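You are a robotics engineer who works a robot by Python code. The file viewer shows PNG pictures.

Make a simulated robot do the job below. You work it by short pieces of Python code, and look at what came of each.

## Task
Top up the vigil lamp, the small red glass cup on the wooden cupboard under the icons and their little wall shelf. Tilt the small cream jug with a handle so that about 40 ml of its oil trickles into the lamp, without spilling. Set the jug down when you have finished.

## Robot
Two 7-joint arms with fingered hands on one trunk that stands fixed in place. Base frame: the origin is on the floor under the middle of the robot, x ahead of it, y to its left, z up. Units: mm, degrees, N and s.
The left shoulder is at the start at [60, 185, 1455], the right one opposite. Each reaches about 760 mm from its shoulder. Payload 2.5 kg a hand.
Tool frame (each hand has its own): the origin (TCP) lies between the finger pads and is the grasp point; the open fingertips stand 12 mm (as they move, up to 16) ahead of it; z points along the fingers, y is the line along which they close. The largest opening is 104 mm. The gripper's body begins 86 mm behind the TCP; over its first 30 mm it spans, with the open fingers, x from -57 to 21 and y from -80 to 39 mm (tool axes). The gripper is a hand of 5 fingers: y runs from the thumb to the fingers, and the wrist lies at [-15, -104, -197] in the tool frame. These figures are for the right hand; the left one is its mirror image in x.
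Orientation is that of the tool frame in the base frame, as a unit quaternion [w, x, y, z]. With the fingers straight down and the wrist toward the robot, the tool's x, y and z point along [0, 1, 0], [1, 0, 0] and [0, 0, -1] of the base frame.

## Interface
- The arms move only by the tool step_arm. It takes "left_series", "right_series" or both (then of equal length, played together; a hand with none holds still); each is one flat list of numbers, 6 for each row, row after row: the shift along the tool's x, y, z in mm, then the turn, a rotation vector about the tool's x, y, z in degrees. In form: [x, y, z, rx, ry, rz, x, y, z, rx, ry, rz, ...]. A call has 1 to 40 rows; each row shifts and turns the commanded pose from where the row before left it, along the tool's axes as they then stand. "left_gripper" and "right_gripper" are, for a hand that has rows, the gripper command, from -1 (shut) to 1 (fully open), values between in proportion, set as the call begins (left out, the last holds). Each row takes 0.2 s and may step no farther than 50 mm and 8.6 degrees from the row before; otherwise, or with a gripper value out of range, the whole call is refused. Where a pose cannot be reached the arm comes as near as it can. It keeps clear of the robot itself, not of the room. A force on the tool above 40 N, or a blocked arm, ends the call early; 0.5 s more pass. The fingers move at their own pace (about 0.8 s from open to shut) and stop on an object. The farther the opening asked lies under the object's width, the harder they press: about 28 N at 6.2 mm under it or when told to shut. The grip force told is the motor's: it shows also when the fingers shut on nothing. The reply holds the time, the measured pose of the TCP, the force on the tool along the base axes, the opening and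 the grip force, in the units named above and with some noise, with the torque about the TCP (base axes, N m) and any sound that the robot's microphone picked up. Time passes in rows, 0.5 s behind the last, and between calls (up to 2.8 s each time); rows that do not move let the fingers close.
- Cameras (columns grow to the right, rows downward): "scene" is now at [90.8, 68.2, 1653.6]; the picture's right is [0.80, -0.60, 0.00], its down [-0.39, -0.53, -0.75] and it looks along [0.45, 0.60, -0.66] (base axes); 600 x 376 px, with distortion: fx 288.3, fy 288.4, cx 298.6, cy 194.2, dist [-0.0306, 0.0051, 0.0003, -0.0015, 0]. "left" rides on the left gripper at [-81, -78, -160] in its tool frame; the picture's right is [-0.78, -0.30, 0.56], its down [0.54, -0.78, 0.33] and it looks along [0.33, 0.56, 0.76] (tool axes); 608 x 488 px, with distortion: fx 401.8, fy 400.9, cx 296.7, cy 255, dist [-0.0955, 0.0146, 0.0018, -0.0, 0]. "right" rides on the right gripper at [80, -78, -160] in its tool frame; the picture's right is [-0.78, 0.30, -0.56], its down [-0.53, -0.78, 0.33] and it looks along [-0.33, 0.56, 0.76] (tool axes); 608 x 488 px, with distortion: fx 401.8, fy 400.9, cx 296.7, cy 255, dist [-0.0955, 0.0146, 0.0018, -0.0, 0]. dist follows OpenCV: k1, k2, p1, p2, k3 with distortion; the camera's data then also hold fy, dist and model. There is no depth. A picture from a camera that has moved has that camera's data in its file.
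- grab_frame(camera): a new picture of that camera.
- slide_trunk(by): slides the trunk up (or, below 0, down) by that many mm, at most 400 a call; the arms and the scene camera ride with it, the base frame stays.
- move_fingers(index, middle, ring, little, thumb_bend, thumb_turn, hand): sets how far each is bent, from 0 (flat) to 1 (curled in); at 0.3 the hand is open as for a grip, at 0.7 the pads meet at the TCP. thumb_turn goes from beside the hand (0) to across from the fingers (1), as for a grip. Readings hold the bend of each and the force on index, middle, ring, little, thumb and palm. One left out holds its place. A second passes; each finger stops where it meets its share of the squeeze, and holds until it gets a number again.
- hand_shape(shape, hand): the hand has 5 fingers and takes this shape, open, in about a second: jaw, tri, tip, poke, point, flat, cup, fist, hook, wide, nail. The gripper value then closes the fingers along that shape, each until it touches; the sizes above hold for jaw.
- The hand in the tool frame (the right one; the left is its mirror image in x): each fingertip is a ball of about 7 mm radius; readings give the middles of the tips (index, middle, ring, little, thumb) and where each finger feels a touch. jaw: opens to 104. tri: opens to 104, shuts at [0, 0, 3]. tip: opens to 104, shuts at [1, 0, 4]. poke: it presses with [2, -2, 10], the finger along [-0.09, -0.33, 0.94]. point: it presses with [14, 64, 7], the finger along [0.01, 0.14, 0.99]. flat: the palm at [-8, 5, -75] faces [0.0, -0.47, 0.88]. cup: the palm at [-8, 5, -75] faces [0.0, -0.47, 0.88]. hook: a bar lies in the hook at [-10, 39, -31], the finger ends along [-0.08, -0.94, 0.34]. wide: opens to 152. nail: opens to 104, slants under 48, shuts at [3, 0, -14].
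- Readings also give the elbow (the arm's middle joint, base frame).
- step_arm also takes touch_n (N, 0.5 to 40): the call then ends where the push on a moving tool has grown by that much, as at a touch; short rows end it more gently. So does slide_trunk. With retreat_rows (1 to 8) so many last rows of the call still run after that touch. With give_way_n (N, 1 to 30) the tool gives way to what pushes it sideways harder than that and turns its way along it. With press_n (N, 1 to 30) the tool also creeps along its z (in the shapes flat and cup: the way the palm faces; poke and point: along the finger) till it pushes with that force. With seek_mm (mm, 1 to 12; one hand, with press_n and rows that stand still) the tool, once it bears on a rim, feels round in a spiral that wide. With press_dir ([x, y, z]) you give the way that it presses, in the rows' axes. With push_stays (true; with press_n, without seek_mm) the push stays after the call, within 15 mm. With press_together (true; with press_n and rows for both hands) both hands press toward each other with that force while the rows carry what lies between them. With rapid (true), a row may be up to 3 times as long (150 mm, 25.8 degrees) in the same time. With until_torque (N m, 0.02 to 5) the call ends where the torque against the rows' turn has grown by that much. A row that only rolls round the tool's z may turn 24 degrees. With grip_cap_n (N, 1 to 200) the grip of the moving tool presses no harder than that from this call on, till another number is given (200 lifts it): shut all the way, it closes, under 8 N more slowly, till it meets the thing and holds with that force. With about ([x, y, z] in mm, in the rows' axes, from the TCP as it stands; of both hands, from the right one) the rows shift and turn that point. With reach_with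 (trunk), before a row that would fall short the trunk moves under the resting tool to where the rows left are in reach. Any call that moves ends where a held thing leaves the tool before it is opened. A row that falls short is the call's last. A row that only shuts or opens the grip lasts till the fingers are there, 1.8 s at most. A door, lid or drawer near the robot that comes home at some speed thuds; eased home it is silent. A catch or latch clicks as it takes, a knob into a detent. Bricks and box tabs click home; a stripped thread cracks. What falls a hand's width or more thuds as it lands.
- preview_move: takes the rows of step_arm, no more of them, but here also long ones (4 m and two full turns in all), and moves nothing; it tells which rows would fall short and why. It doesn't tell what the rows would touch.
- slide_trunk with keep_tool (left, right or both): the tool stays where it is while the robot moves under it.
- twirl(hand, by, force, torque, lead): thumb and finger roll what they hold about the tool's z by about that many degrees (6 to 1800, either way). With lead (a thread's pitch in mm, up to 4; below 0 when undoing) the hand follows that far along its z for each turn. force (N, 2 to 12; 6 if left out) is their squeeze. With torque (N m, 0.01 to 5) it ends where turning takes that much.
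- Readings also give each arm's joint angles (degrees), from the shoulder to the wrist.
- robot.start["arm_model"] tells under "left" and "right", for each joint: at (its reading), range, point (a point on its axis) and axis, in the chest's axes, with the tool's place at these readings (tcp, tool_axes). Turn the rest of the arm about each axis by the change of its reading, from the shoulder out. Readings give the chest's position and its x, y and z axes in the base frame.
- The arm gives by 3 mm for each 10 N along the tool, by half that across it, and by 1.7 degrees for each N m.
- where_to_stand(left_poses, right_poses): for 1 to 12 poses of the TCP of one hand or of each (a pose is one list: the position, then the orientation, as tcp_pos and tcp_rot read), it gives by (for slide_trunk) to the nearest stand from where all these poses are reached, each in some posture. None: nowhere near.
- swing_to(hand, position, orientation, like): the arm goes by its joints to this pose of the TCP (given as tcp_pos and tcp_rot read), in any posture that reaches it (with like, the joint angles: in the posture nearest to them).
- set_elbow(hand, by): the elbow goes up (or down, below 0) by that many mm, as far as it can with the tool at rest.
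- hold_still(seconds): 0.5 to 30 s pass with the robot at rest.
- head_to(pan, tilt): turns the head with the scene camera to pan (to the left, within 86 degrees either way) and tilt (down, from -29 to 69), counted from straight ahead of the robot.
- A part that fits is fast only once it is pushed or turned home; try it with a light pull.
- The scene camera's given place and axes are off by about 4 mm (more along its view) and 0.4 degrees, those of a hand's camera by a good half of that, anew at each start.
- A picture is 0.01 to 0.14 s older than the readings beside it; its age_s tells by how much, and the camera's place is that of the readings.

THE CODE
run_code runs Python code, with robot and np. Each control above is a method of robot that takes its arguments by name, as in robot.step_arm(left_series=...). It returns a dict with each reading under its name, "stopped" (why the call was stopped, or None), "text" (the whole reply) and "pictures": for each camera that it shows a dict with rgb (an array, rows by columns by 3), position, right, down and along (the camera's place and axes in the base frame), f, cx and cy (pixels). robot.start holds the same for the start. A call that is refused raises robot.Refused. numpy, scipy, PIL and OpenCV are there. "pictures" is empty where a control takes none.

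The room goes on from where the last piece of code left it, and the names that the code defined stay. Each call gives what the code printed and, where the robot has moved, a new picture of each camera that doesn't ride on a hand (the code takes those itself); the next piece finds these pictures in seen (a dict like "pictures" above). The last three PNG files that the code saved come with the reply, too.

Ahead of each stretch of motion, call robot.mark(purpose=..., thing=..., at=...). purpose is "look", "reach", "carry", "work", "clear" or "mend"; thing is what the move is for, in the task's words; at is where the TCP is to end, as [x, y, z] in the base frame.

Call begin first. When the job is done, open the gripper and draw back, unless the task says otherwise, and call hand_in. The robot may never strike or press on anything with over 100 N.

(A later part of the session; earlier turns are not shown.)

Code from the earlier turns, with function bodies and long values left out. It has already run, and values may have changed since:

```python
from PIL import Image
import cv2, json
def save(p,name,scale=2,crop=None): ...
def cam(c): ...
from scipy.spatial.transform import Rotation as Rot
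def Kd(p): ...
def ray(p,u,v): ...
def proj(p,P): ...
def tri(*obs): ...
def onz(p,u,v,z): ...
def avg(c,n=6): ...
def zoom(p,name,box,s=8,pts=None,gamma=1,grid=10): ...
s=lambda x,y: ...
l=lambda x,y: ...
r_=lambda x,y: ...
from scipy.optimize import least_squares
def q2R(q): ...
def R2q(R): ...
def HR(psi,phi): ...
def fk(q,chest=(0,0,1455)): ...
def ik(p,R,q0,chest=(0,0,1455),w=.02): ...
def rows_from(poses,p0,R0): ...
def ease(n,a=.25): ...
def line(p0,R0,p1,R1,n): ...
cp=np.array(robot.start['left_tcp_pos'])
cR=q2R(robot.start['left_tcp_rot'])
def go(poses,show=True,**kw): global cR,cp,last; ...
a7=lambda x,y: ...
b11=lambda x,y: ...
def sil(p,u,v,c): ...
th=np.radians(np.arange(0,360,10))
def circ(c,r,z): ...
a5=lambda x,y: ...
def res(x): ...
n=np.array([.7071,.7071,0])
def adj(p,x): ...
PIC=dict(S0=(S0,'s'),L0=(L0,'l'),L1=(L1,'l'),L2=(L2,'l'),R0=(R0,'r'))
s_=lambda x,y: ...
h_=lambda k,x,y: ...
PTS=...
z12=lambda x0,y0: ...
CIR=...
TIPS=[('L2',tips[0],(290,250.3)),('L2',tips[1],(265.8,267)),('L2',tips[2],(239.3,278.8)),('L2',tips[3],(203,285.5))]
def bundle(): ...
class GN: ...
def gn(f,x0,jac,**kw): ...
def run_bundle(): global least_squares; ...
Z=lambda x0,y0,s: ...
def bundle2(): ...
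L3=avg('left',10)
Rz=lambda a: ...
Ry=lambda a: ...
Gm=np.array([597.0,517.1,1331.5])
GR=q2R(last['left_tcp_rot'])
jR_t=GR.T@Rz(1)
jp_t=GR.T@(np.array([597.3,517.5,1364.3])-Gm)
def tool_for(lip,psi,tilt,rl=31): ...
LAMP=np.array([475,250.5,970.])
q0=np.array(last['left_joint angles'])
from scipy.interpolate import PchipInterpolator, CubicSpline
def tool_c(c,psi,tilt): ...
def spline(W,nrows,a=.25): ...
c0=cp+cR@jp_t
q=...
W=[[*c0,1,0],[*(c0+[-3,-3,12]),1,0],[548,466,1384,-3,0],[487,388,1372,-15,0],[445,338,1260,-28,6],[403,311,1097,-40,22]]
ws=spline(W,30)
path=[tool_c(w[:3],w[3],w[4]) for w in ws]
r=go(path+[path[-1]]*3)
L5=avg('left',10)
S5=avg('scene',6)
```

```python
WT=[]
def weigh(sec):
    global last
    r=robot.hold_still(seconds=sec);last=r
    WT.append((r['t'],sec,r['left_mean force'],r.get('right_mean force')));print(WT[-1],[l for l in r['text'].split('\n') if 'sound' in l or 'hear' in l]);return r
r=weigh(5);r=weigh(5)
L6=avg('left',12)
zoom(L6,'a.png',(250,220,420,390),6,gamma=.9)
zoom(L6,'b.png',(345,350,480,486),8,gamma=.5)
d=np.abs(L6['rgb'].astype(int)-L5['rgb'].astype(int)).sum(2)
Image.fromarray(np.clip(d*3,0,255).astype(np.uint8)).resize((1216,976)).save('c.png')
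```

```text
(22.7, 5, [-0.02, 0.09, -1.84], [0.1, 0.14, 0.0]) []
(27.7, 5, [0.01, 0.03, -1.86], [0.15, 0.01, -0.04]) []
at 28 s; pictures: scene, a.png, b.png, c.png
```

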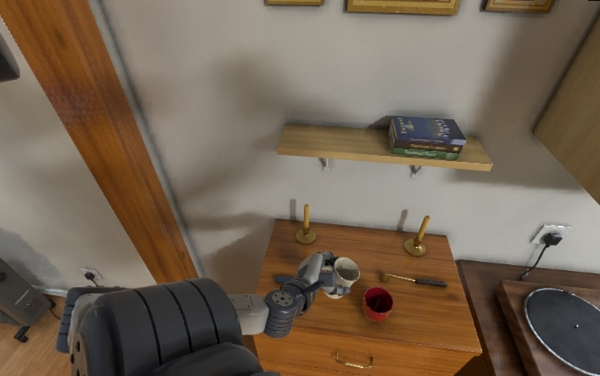

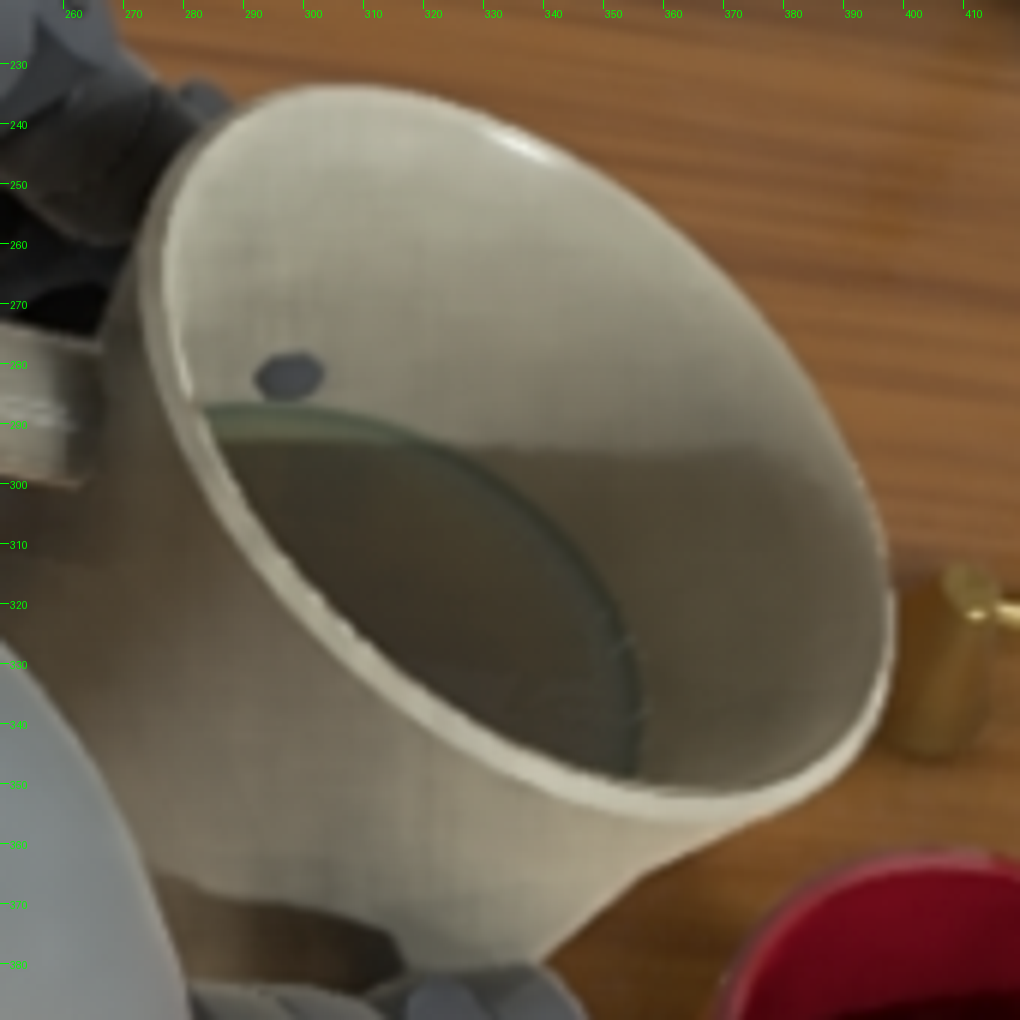

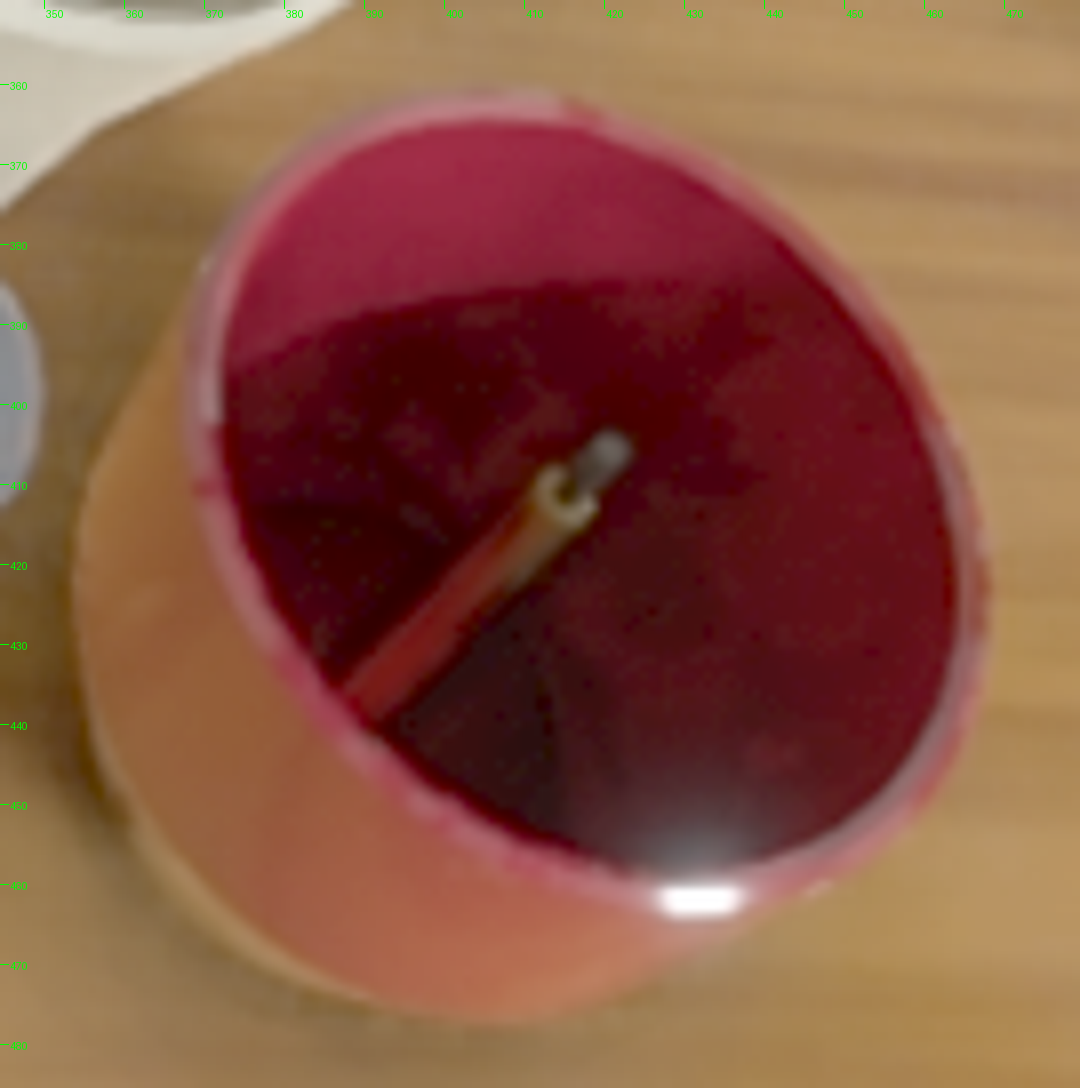

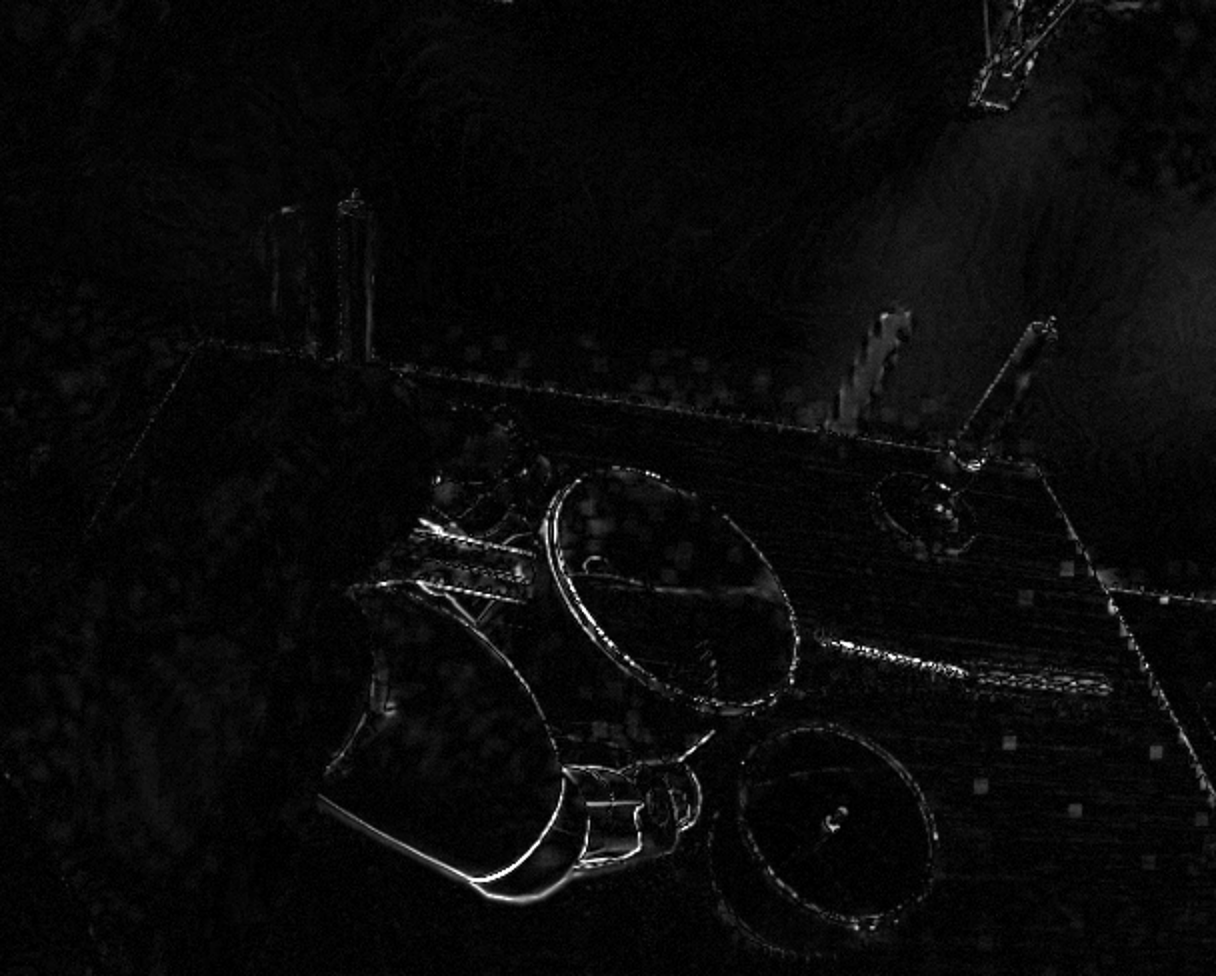

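```python
b8=Z(345,350,8);a6=Z(250,220,6)
PIC['L6']=(L6,'l');PIC['L3']=(L3,'l')
lampL6=[b8(*t) for t in [(186,370),(205,262),(270,170),(370,108),(490,88),(610,108),(740,175),(850,275),(935,400),(985,540),(985,680),(930,800),(820,888),(700,915),(560,890),(430,825),(310,715),(220,560)]]
CIR['lamp']=[c for c in CIR['lamp'] if c[0]!='L6']+[('L6',lampL6)]
a4=Z(190,200,4)
rimL3=[a4(*t) for t in [(364,225),(380,170),(420,133),(480,121),(560,138),(640,182),(720,252),(790,345),(828,430),(838,500),(822,565),(780,600),(720,611),(640,592),(560,550),(480,480),(415,390),(375,300)]]
CIR['jug']=[c for c in CIR['jug'] if c[0]!='L3']+[('L3',rimL3)]
PTS['cBR'].append(h_('L6',1037,467));PTS['cdR'].append(h_('L6',1044,332));PTS['cdL'].append(h_('L6',356,207));PTS['snf'].append(h_('L6',1110,689))
PTS['cBL']=[s_(690,547),h_('L6',199,343)]
PTS['wick']=[('L0',498.3,290.3),('L6',*b8(612,447))]
PTS['sBL'].append(h_('L3',268,293));PTS['bBL'].append(h_('L3',886,908))
TIPS=[(k,T,uv) for k,T,uv in TIPS[:0]]
M,P_,X_,C_,zc,zs,body=bundle2()
print({k:v.round(2) for k,v in M.items()});print({k:v.round(1) for k,v in C_.items()},zc,zs,body)
for k,v in X_.items(): print(k,v.round(1),round(v@n,1),[ (proj(P_[a],v)[0]-[u,w]).round(1).tolist() for a,u,w in PTS[k]])
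```

```text
rms 0.43915124717787235
sd [1.5 1.5 2.  0.3 1.9 1.1 3.1 0.3 3.7 2.3 0.4 0.4 1.1]
{'s': array([ 0.15, -0.19,  0.16, -1.04, -0.85,  1.6 ]), 'l': array([-0.03,  0.07,  0.12,  0.43,  0.12, -0.47]), 'r': array([-0.11,  0.02,  0.03,  0.23,  0.88,  1.47])}
{'jug': array([ 595.9,  517.7, 1365.9,   31.5]), 'lamp': array([473.2, 250.6, 971.5,  38. ])} 906.3049314657036 1280.2206754336344 [30.24644196 28.71821205  2.55981915]
cBR [873.4 287.1 906.3] 820.6 [[-0.2, -0.2], [0.1, 0.1], [-0.1, -0.2], [0.2, 0.2]]
cFR [608.9  19.4 906.3] 444.3 [[0.3, 0.3], [-0.2, -0.1], [-0.3, -0.0]]
cFL [196.9 426.7 906.3] 440.9 [[4.1, 1.1], [-0.8, 1.3]]
sFR [ 757.5  234.6 1280.3] 701.5 [[0.0, 0.5], [-0.6, -0.1], [-0.0, 0.3]]
sFL [ 404.5  584.8 1280.2] 699.5 [[-0.0, -0.4], [-0.0, 0.0]]
sBL [ 496.   676.8 1280.1] 829.3 [[0.6, -1.3], [0.3, -0.1], [-0.5, -0.0]]
sBR [ 848.7  323.7 1280.2] 829.0 [[-0.5, -0.7], [0.4, -0.3]]
sFRb [ 758.2  232.8 1260.8] 700.8 [[-0.7, 0.1], [0.3, -0.1], [0.2, -0.2]]
cdR [ 744.2  320.2 1047.6] 752.7 [[0.1, 0.3], [-0.7, -0.1], [0.0, 0.5], [-0.0, -0.2]]
cdL [ 490.   572.7 1048.6] 751.4 [[-0.2, 0.3], [-0.1, 0.3], [0.2, -0.1]]
bBL [ 676.6  467.1 1329.6] 808.7 [[0.9, -0.5], [-1.2, 0.0], [-0.1, 0.5], [0.3, -0.2], [-0.6, 0.1]]
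bFR [ 709.   292.6 1334. ] 708.2 [[0.0, -0.0], [0.0, 0.0]]
icon [ 747.8  416.6 1549. ] 823.3 [[-0.2, 0.1], [-0.0, -0.2]]
snf [697.3 178.5 916.7] 619.3 [[-0.0, -0.6], [1.3, -0.2], [0.0, -0.2], [-0.2, -0.0]]
spin [ 906.1 -110.7  872.6] 562.4 [[0.2, -0.2], [-0.1, 0.3], [0.2, 0.1]]
hlow [ 566.6  516.9 1298.7] 766.1 [[0.5, 0.2], [0.4, 0.1], [0.1, -0.3]]
htop [ 567.5  519.2 1351. ] 768.4 [[-0.2, -0.2], [0.1, -0.5], [-0.1, 0.4]]
cBL [453.8 700.4 908.2] 816.2 [[0.3, -0.2], [-0.1, 0.1]]
wick [473.9 250.8 975.1] 512.4 [[0.4, -0.2], [-0.1, -0.1]]
at 28 s; pictures: none, as the robot has not moved
```

```python
RO=31.5;H=85.7
def rin(z):  # z below rim (<=0)
    return np.interp(z,[-H,-15,0],[28.2,26.7,29.6])
def rout(z): return np.interp(z,[-H,-15,0],[30.25,28.7,31.5])
tt=np.radians(np.arange(0,361,2))
def jug_fit(p,rim,side,c,Rj,prior_t=None):
    def un(x): return c+x[:3],Rj@Rot.from_rotvec(np.radians([x[3],x[4],0])).as_matrix()
    def f(x):
        C,R=un(x);e=proj(p,C+np.c_[RO*np.cos(tt),RO*np.sin(tt),0*tt]@R.T)
        o=[cv2.pointPolygonTest(e.astype(np.float32),(float(u),float(v)),True)/.7 for u,v in rim]
        for u,v in side:
            O,r=ray(p,u,v);O=R.T@(O-C);r=R.T@r;t=-np.dot(O[:2],r[:2])/np.dot(r[:2],r[:2]);X=O+t*r
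            o.append((np.linalg.norm(X[:2])-rout(X[2]))/.5)
        return np.r_[o,x[:3]/5,x[3:]/8]
    E=np.eye(5)*.02;g=gn(f,np.zeros(5),lambda x:np.stack([(f(x+e)-f(x-e))/.04 for e in E],1))
    return (*un(g.x),g.fun.std())
def oil_level(p,pts,C,R):
    out=[]
    for u,v in pts:
        O,r=ray(p,u,v);t=np.arange(120,300,.05);X=(O+t[:,None]*r-C)@R
        ins=(np.linalg.norm(X[:,:2],axis=1)<rin(X[:,2]))&(X[:,2]<0);i=np.where(ins)[0][-1]
        out.append((O+t[i]*r)[2]-C[2])
    return np.array(out)
gx=np.arange(-31,31.1,.5);gz=np.arange(-H+4,0,.5)+.25
GX,GZ=np.meshgrid(gx,gz);GW=2*np.sqrt(np.clip(rin(GZ)**2-GX**2,0,None))*.25/1000
def vol(tilt,lev):
    a=np.radians(tilt);hgt=-GX*np.sin(a)+GZ*np.cos(a);return float((GW*np.clip((lev-hgt)/.5+.5,0,1)).sum())
def vmax(tilt): return vol(tilt,-29.6*np.sin(np.radians(tilt)))
def tiltof(R): return np.degrees(np.arccos(R[2,2])),np.degrees(np.arctan2(R[1,2],R[0,2]))
# upright, before the grasp
p3=P_['L3'];C3,R3,e=jug_fit(p3,rimL3,[a4(*t) for t in [(465,805),(560,733),(640,672),(178,445),(238,378)]],C_['jug'][:3],Rz(1));print(C3,tiltof(R3),e)
lv=oil_level(p3,[a4(*t) for t in [(405,326),(470,350),(530,392),(580,452),(612,515),(624,560)]],C3,R3);print(lv.round(1),vol(tiltof(R3)[0],lv.mean()))
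lv=oil_level(p3,[a4(*t) for t in [(405,326),(470,350),(530,392),(580,452),(612,515),(624,560)]],C_['jug'][:3],Rz(1));print(lv.round(1),vol(0,lv.mean()))
rimL6=[a6(*t) for t in [(138,275),(155,190),(205,125),(280,90),(360,83),(460,102),(560,148),(660,218),(750,305),(830,410),(880,515),(896,620),(882,715),(835,780),(760,815),(670,821),(560,800),(450,752),(340,675),(245,570),(175,450),(145,350)]]
p6=P_['L6'];C6,R6,e=jug_fit(p6,rimL6,[a6(*t) for t in [(545,957),(590,918),(635,880)]]+[(238.5,312),(246,301.5)],cp+cR@jp_t,cR@jR_t)
print(C6,tiltof(R6),e,'in tool',cR.T@(C6-cp),np.degrees(Rot.from_matrix((cR@jR_t).T@R6).as_rotvec()))
lv=oil_level(p6,[a6(*t) for t in [(205,406),(290,402),(380,417),(470,460),(550,525),(610,600),(640,690),(638,770)]],C6,R6);print(lv.round(1),vol(tiltof(R6)[0],lv.mean()))
print([(t,round(vmax(t),1)) for t in range(40,70,2)])
```

```text
[ 595.79331017  517.55869315 1365.77620373] (np.float64(0.33630407598306705), np.float64(2.8271315765525338)) 0.4121711499379439
[-33.6 -33.2 -32.9 -33.1 -33.3 -33.4] 115.96428692593825
[-33.7 -33.4 -33.2 -33.5 -33.7 -33.8] 115.24897177513317
[ 399.08231279  310.12482842 1101.83196081] (np.float64(18.14094338234708), np.float64(-41.074388760049)) 0.5655070782904549 in tool [-32.59096768  -1.75064188 -16.71135837] [ 3.34752668e-01 -3.86199315e+00 -2.56441459e-17]
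[-32.5 -32.  -31.7 -32.2 -32.7 -32.6 -32.9 -33.4] 113.68479313869706
[(40, 135.4), (42, 131.2), (44, 126.6), (46, 121.8), (48, 116.5), (50, 110.8), (52, 104.6), (54, 97.7), (56, 90.2), (58, 82.4), (60, 74.6), (62, 66.9), (64, 59.4), (66, 52.2), (68, 45.3)]
at 28 s; pictures: none, as the robot has not moved
```

```python
LAMP=np.array([473.3,250.6,972.])
jp_t=cR.T@(C6-cp);jR_t=cR.T@R6
PSI=-40;h=Rz(PSI)[:,0];side=Rz(PSI)[:,1]
def jugpose(lip,psi,tilt):
    Rj=Rz(psi)@Ry(tilt);return lip-Rj@[31,0,0],Rj
def tool_j(C,Rj):
    R=Rj@jR_t.T;return C-R@jp_t,R
def clear(C,Rj):
    pts=np.concatenate([circ(LAMP,38,LAMP[2]),circ(LAMP,39,LAMP[2]-8),circ(LAMP,40,LAMP[2]-16),[LAMP+[0,0,4]]])
    X=(pts-C)@Rj;dr=np.linalg.norm(X[:,:2],axis=1)-rout(X[:,2]);dz=np.maximum(X[:,2],-H-X[:,2])
    return np.where((dr>0)&(dz>0),np.hypot(dr,dz),np.maximum(dr,dz)).min()
def lip_at(tilt): return LAMP-h*np.interp(tilt,[43,50,60],[17,16,15])-side*5+[0,0,np.interp(tilt,[43,50,60],[30,24,19])]
for t in (43,47,50,55,60,63): print(t,lip_at(t).round(1),round(clear(*jugpose(lip_at(t),PSI,t)),1))
C1,R1=jugpose(lip_at(43),PSI,43)
jp=[(C+np.array([0,0,10*np.sin(np.pi*s)]),R) for (C,R),s in zip(line(C6,R6,C1,R1,14),ease(14))]
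print([round(clear(*a)) for a in jp])
path=[tool_j(*a) for a in jp]
full=path+[tool_j(*jugpose(lip_at(t),PSI,t)) for t in (48,53,58,63,68)]
print(robot.preview_move(left_series=rows_from(full,cp,cR))['text'])
```

```text
43 [ 457.1  257.7 1002. ] 7.3
47 [457.5 257.3 998.6] 7.0
50 [457.8 257.1 996. ] 6.5
55 [458.2 256.7 993.5] 7.0
60 [458.6 256.4 991. ] 7.3
63 [458.6 256.4 991. ] 8.8
[67, 65, 62, 58, 55, 51, 47, 41, 35, 28, 21, 14, 9, 7]
every row is in reach
left fingertips at the last pose, as now bent (base frame): [[447.0, 309.0, 1009.0], [435.0, 320.0, 1010.0], [421.0, 327.0, 1014.0], [405.0, 330.0, 1025.0], [407.0, 261.0, 995.0]]
at 28 s; pictures: scene
```

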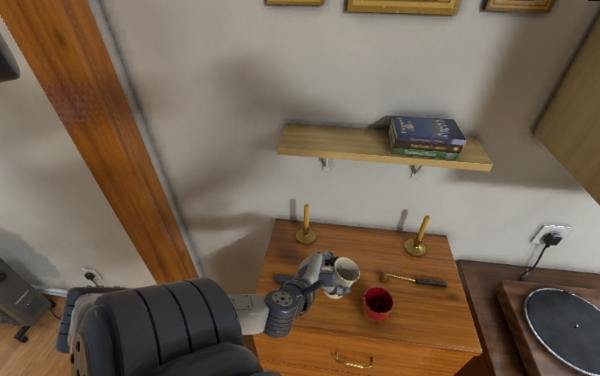

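```python
C1,R1=jugpose(lip_at(43)+[0,0,5],PSI,42)
jp=[(C+np.array([0,0,10*np.sin(np.pi*s)]),R) for (C,R),s in zip(line(C6,R6,C1,R1,15),ease(15))]
path=[tool_j(*a) for a in jp]
robot.mark(purpose='work',thing='pour oil from the jug into the vigil lamp',at=path[-1][0].round().tolist())
r=go(path)
print(r['left_finger forces'])
L7=avg('left',12);S7=avg('scene',6)
p7=adj(L7,M['l'])
def rimpts(C,R): return C+np.c_[RO*np.cos(th),RO*np.sin(th),0*th]@R.T
save(L7,'l.png',2)
zoom(L7,'a.png',(255,220,515,410),5,pts=proj(p7,np.r_[rimpts(C1,R1),circ(LAMP,38,LAMP[2]),[X_['wick']]]),gamma=.7)
zoom(S7,'s.png',(310,250,420,335),10,pts=proj(adj(S7,M['s']),np.r_[rimpts(C1,R1),circ(LAMP,38,LAMP[2])]),gamma=.7)
```

```text
t 31.1 stopped None pos [ 423.3  288.8 1000.8] err [ 0.2 -0.8  1.1] [-0.2  0.  -0. ]
 F [0.3, 0.0, -1.7] M [-0.03, 0.01, 0.0] w 46.4 grip 19.9 q [-6.0, 36.3, -29.4, 99.6, -26.6, -62.6, 118.3]
[10.2, 6.2, 2.1, 0.0, 19.5, 0.1]
at 32 s; pictures: scene, l.png, a.png, s.png
```

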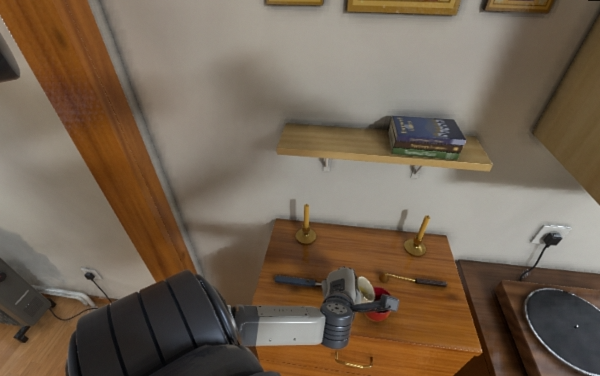

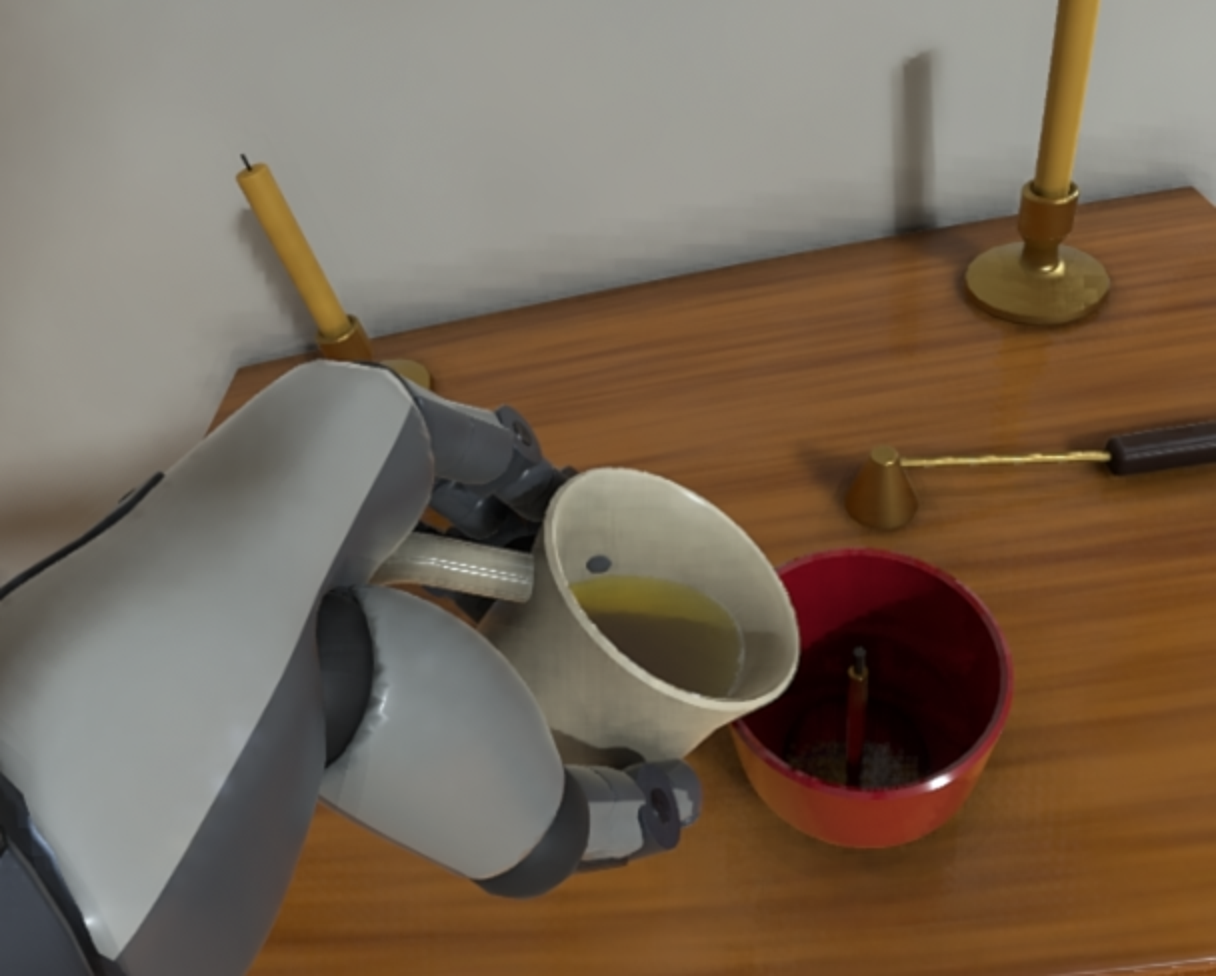

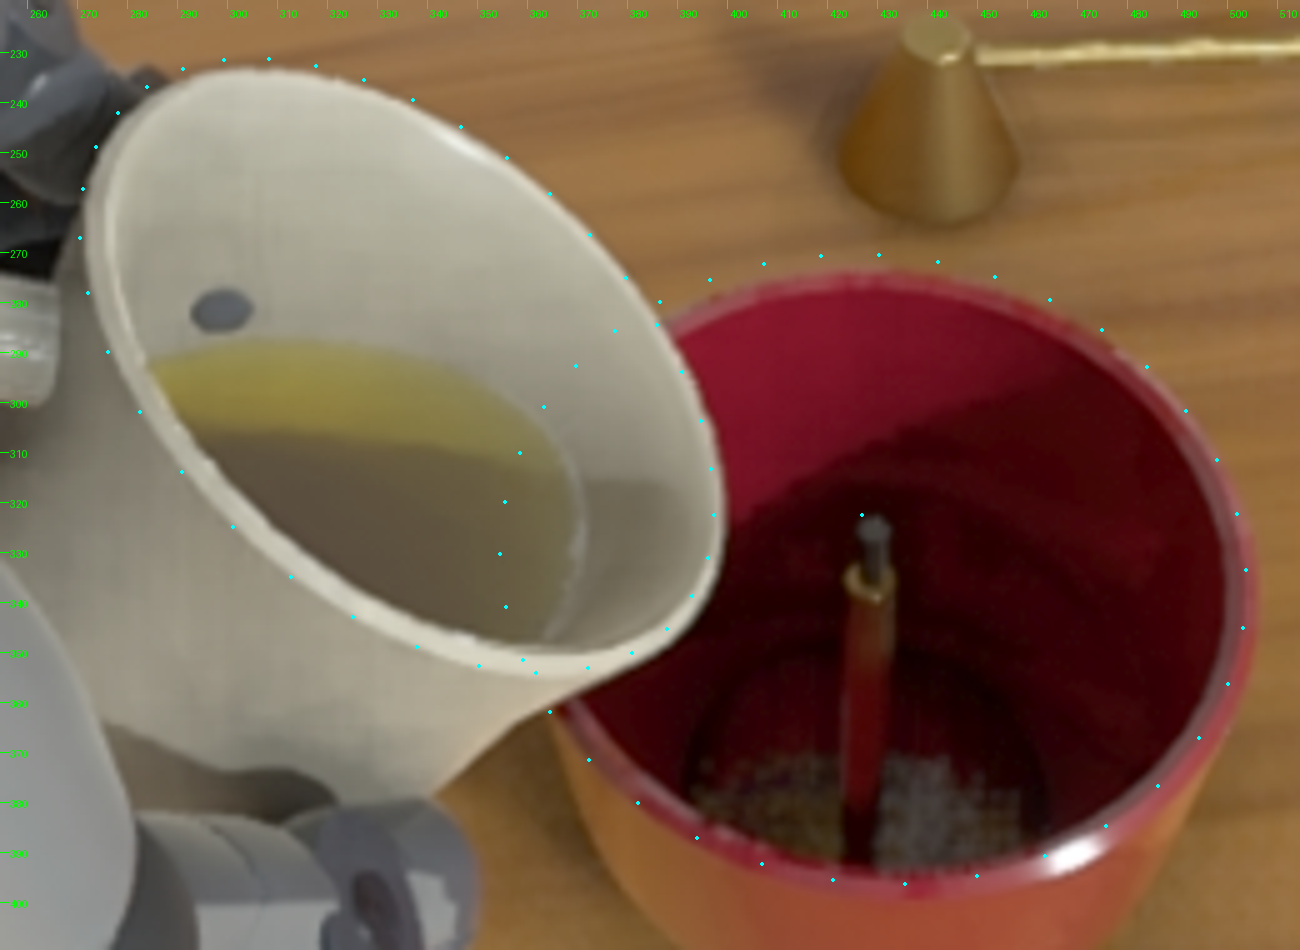

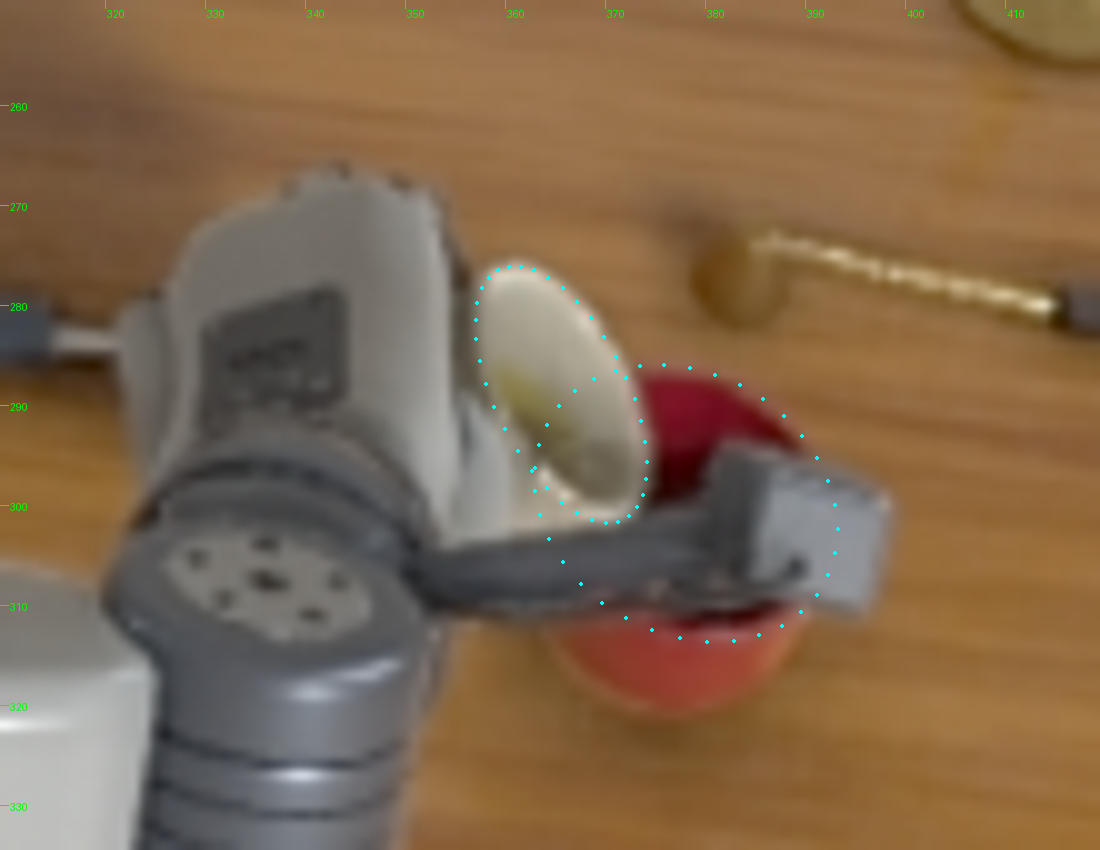

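```python
r=weigh(10)
L8=avg('left',24);p8=adj(L8,M['l'])
zoom(L8,'a.png',(355,265,515,435),7,gamma=.42)
zoom(L8,'b.png',(250,220,420,390),6,gamma=.9)
```

```text
(41.9, 10, [-0.07, 0.0, -1.85], [0.07, -0.01, 0.06]) []
at 42 s; pictures: scene, a.png, b.png
```

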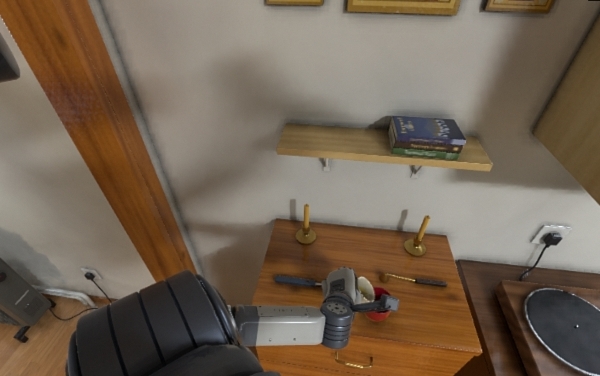

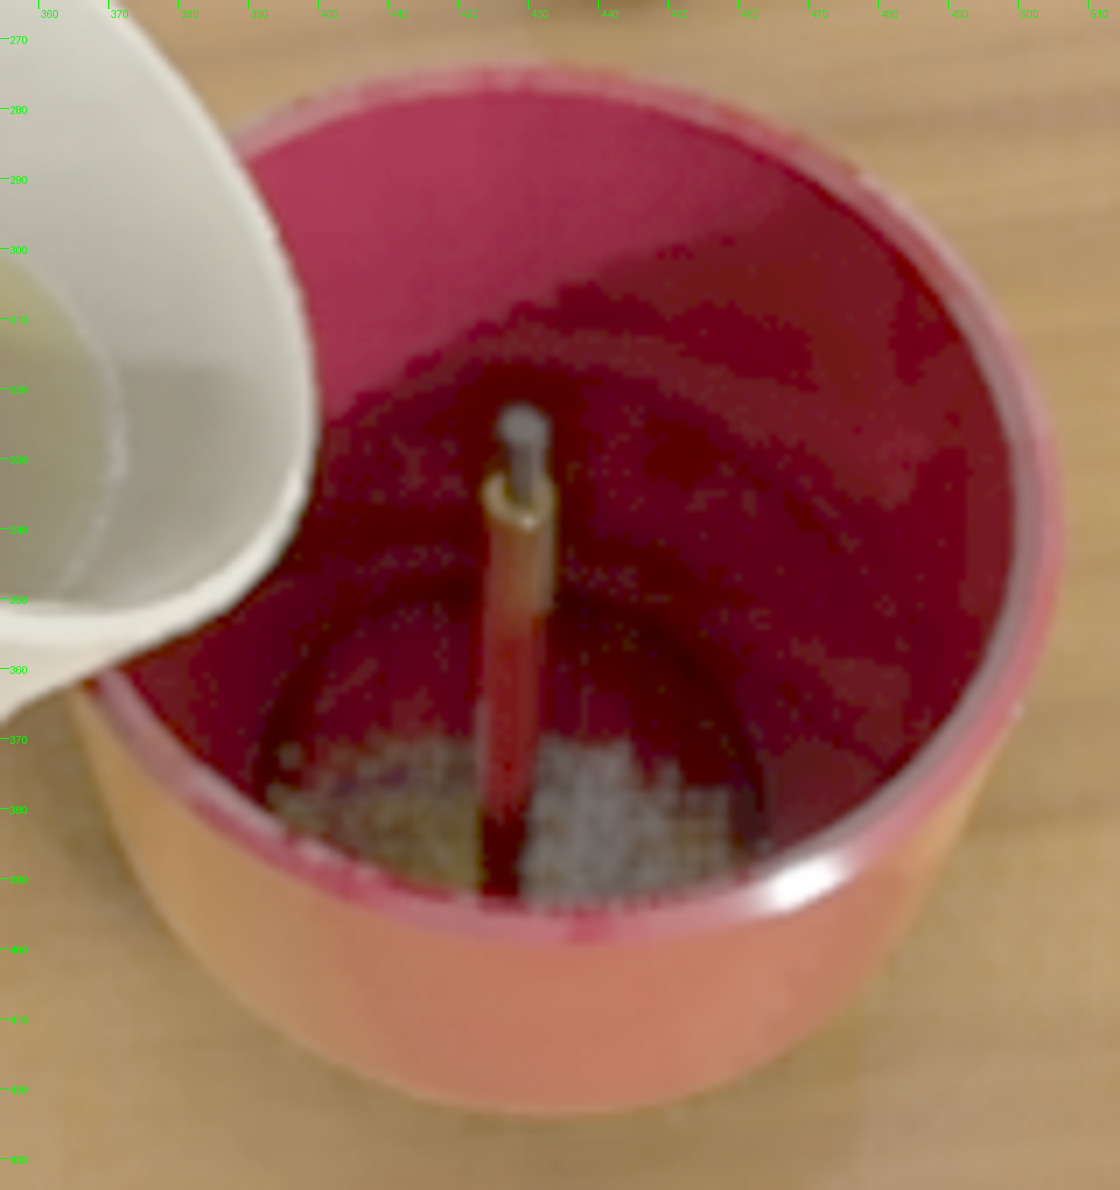

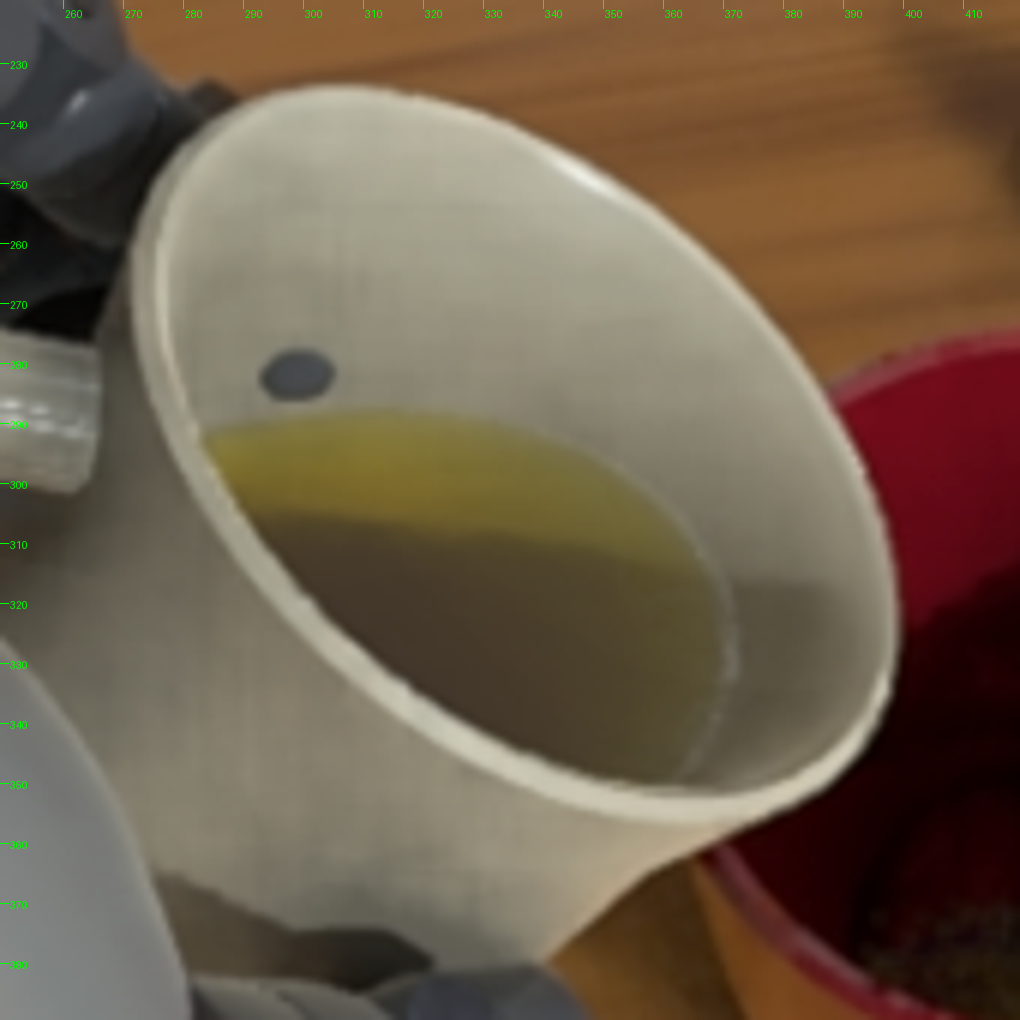

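```python
rimL8=[a6(*t) for t in [(130,275),(150,190),(200,126),(275,90),(355,84),(460,103),(560,148),(660,215),(755,305),(833,410),(883,515),(901,620),(888,715),(838,782),(760,818),(670,824),(560,803),(450,757),(338,680),(240,575),(170,455),(138,352)]]
C8,R8,e=jug_fit(p8,rimL8,[a6(*t) for t in [(547,958),(590,920),(635,882)]],cp+cR@jp_t,cR@jR_t)
print(C8,tiltof(R8),e,'in tool',cR.T@(C8-cp),np.degrees(Rot.from_matrix((cR@jR_t).T@R8).as_rotvec()))
def onplane(p,u,v,C,R):
    O,r=ray(p,u,v);t=np.dot(C-O,R[:,2])/np.dot(r,R[:,2]);return R.T@(O+t*r-C)
print([(round(np.degrees(np.arctan2(X[1],X[0]))),round(np.hypot(*X[:2]),1)) for X in [onplane(p8,u,v,C8,R8) for u,v in rimL8]])
lv=oil_level(p8,[a6(*t) for t in [(205,428),(300,412),(400,408),(500,422),(590,455),(670,505),(722,575),(738,655),(722,725),(690,775)]],C8,R8);print(lv.round(1),vol(tiltof(R8)[0],lv.mean()))
c7=Z(355,265,7)
lampL8=[c7(*t) for t in [(235,135),(340,88),(520,62),(700,92),(860,170),(980,285),(1045,410),(1065,530),(1040,660),(960,790),(840,885),(700,935),(560,945),(400,918),(260,860),(150,780),(85,700)]]
for zr in (968,972,976):
    P=np.array([onz(p8,u,v,zr) for u,v in lampL8])[:,:2]
    fl=least_squares(lambda x:np.linalg.norm(P-x[:2],axis=1)-x[2],[474,250,38]).x;print(zr,fl.round(1))
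    if zr==972: LAMP8=np.array([fl[0],fl[1],972.])
lip=C8+R8@[31,0,0];print('lip rel',((lip-LAMP8)@h).round(1),((lip-LAMP8)@side).round(1),(lip-LAMP8)[2].round(1))
print('oil edge',[(z,[round(np.linalg.norm(onz(p8,*c7(*t),z)[:2]-LAMP8[:2]),1) for t in [(250,790),(285,670),(380,590),(520,565),(650,610),(745,715),(772,830)]]) for z in (915,920,925,930)])
print('wick wet',sil(p8,*c7(503,820),LAMP8))
for p,c,pts in((p8,LAMP8,[c7(*t) for t in [(75,720),(100,810),(150,895),(230,980),(330,1055),(450,1102),(560,1115),(680,1100),(800,1035),(880,950),(960,820)]]),(p6,LAMP,[b8(*t) for t in [(165,340),(95,470),(72,600),(90,740),(150,860),(250,965),(380,1010),(500,1025),(620,995)]])):
    # outer profile: tightest cone of silhouettes
    zz=np.arange(906,972,5.);print([(int(z),round(min(np.linalg.norm(onz(p,u,v,z)[:2]-c[:2]) for u,v in pts),1)) for z in zz])
```

```text
[ 438.53042811  270.94023588 1028.0899781 ] (np.float64(41.648090240335435), np.float64(-39.832020642937614)) 0.5270788742623834 in tool [-32.86238688  -3.45653194 -17.31944972] [-1.11631905e-01 -3.52031593e-01  2.20074496e-15]
[(175, np.float64(31.5)), (159, np.float64(31.5)), (143, np.float64(31.5)), (126, np.float64(31.6)), (111, np.float64(31.5)), (92, np.float64(31.6)), (75, np.float64(31.3)), (57, np.float64(31.2)), (38, np.float64(31.2)), (19, np.float64(31.4)), (1, np.float64(31.7)), (-17, np.float64(31.6)), (-35, np.float64(31.9)), (-52, np.float64(31.7)), (-68, np.float64(31.4)), (-82, np.float64(31.2)), (-97, np.float64(31.3)), (-112, np.float64(31.6)), (-126, np.float64(31.8)), (-142, np.float64(31.8)), (-158, np.float64(31.5)), (-173, np.float64(31.3))]
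[-26.5 -27.2 -27.5 -27.8 -28.1 -27.8 -27.9 -27.7 -27.3 -28.7] 106.76291405279491
968 [474.5 249.6  38.4]
972 [472.5 248.4  37.6]
976 [470.5 247.2  36.9]
lip rel -17.3 -4.6 35.5
oil edge [(915, [np.float64(23.1), np.float64(22.6), np.float64(22.2), np.float64(22.1), np.float64(22.0), np.float64(22.1), np.float64(22.5)]), (920, [np.float64(23.1), np.float64(21.4), np.float64(19.9), np.float64(19.4), np.float64(19.7), np.float64(20.8), np.float64(22.4)]), (925, [np.float64(23.3), np.float64(20.3), np.float64(17.7), np.float64(16.7), np.float64(17.5), np.float64(19.8), np.float64(22.5)]), (930, [np.float64(23.7), np.float64(19.6), np.float64(15.7), np.float64(13.9), np.float64(15.4), np.float64(19.1), np.float64(22.8)])]
wick wet (np.float64(0.5), np.float64(906.8))
[(906, np.float64(26.7)), (911, np.float64(28.4)), (916, np.float64(30.0)), (921, np.float64(31.7)), (926, np.float64(33.4)), (931, np.float64(34.5)), (936, np.float64(35.1)), (941, np.float64(35.9)), (946, np.float64(36.0)), (951, np.float64(36.3)), (956, np.float64(36.7)), (961, np.float64(37.2)), (966, np.float64(37.9)), (971, np.float64(38.8))]
[(906, np.float64(26.3)), (911, np.float64(28.7)), (916, np.float64(31.0)), (921, np.float64(32.7)), (926, np.float64(34.6)), (931, np.float64(35.8)), (936, np.float64(36.3)), (941, np.float64(36.9)), (946, np.float64(36.8)), (951, np.float64(36.9)), (956, np.float64(37.3)), (961, np.float64(38.0)), (966, np.float64(38.9)), (971, np.float64(40.0))]
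at 42 s; pictures: none, as the robot has not moved
```

```python
def lip_at(tilt): return LAMP-h*np.interp(tilt,[42,49,60],[17,12,12])-side*np.interp(tilt,[42,49],[5,6])+[0,0,np.interp(tilt,[42,49,55,60],[35,30,25.5,22])]
print([(t,round(clear(*jugpose(lip_at(t),PSI,t)),1)) for t in (42,45,49,52,56,60,63)])
def tilt_path(ts): return [tool_j(*jugpose(lip_at(t),PSI,t)) for t in ts]
robot.mark(purpose='work',thing='pour oil from the jug into the vigil lamp',at=tilt_path([56.3])[0][0].round().tolist())
r=go(tilt_path(np.linspace(42,48.8,8)[1:]));La=cam('left')
print([l for l in r['text'].split('\n') if not l.startswith(('left','right','chest','trunk','head'))])
r=go(tilt_path(np.linspace(48.8,56.3,16)[1:]));Lb=cam('left');Sb=cam('scene')
print([l for l in r['text'].split('\n') if not l.startswith(('left','right','chest','trunk','head'))])
zoom(La,'a.png',(255,220,535,440),4,gamma=.7)
zoom(Lb,'b.png',(255,220,535,440),4,gamma=.7)
save(Lb,'l.png',2)
```

```text
[(42, np.float64(9.9)), (45, np.float64(9.0)), (49, np.float64(7.7)), (52, np.float64(8.0)), (56, np.float64(8.2)), (60, np.float64(8.3)), (63, np.float64(10.0))]
t 43.6 stopped None pos [ 424.6  285.4 1001.8] err [-1.2 -0.7  1.4] [-0.3  0.1 -0.1]
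 F [1.2, -0.2, -1.6] M [0.02, -0.01, 0.0] w 45.8 grip 20.6 q [-1.9, 34.2, -31.4, 99.0, -24.5, -69.6, 110.6]
['t: 43.6']
t 47.3 stopped None pos [ 424.7  285.9 1002. ] err [-1.3  0.1  1. ] [-0.2  0.1 -0.2]
 F [-0.1, 0.3, -2.6] M [0.0, -0.04, 0.04] w 45.8 grip 20.1 q [2.7, 33.0, -34.3, 97.6, -22.5, -76.6, 103.9]
['t: 47.3']
at 48 s; pictures: scene, a.png, b.png, l.png
```

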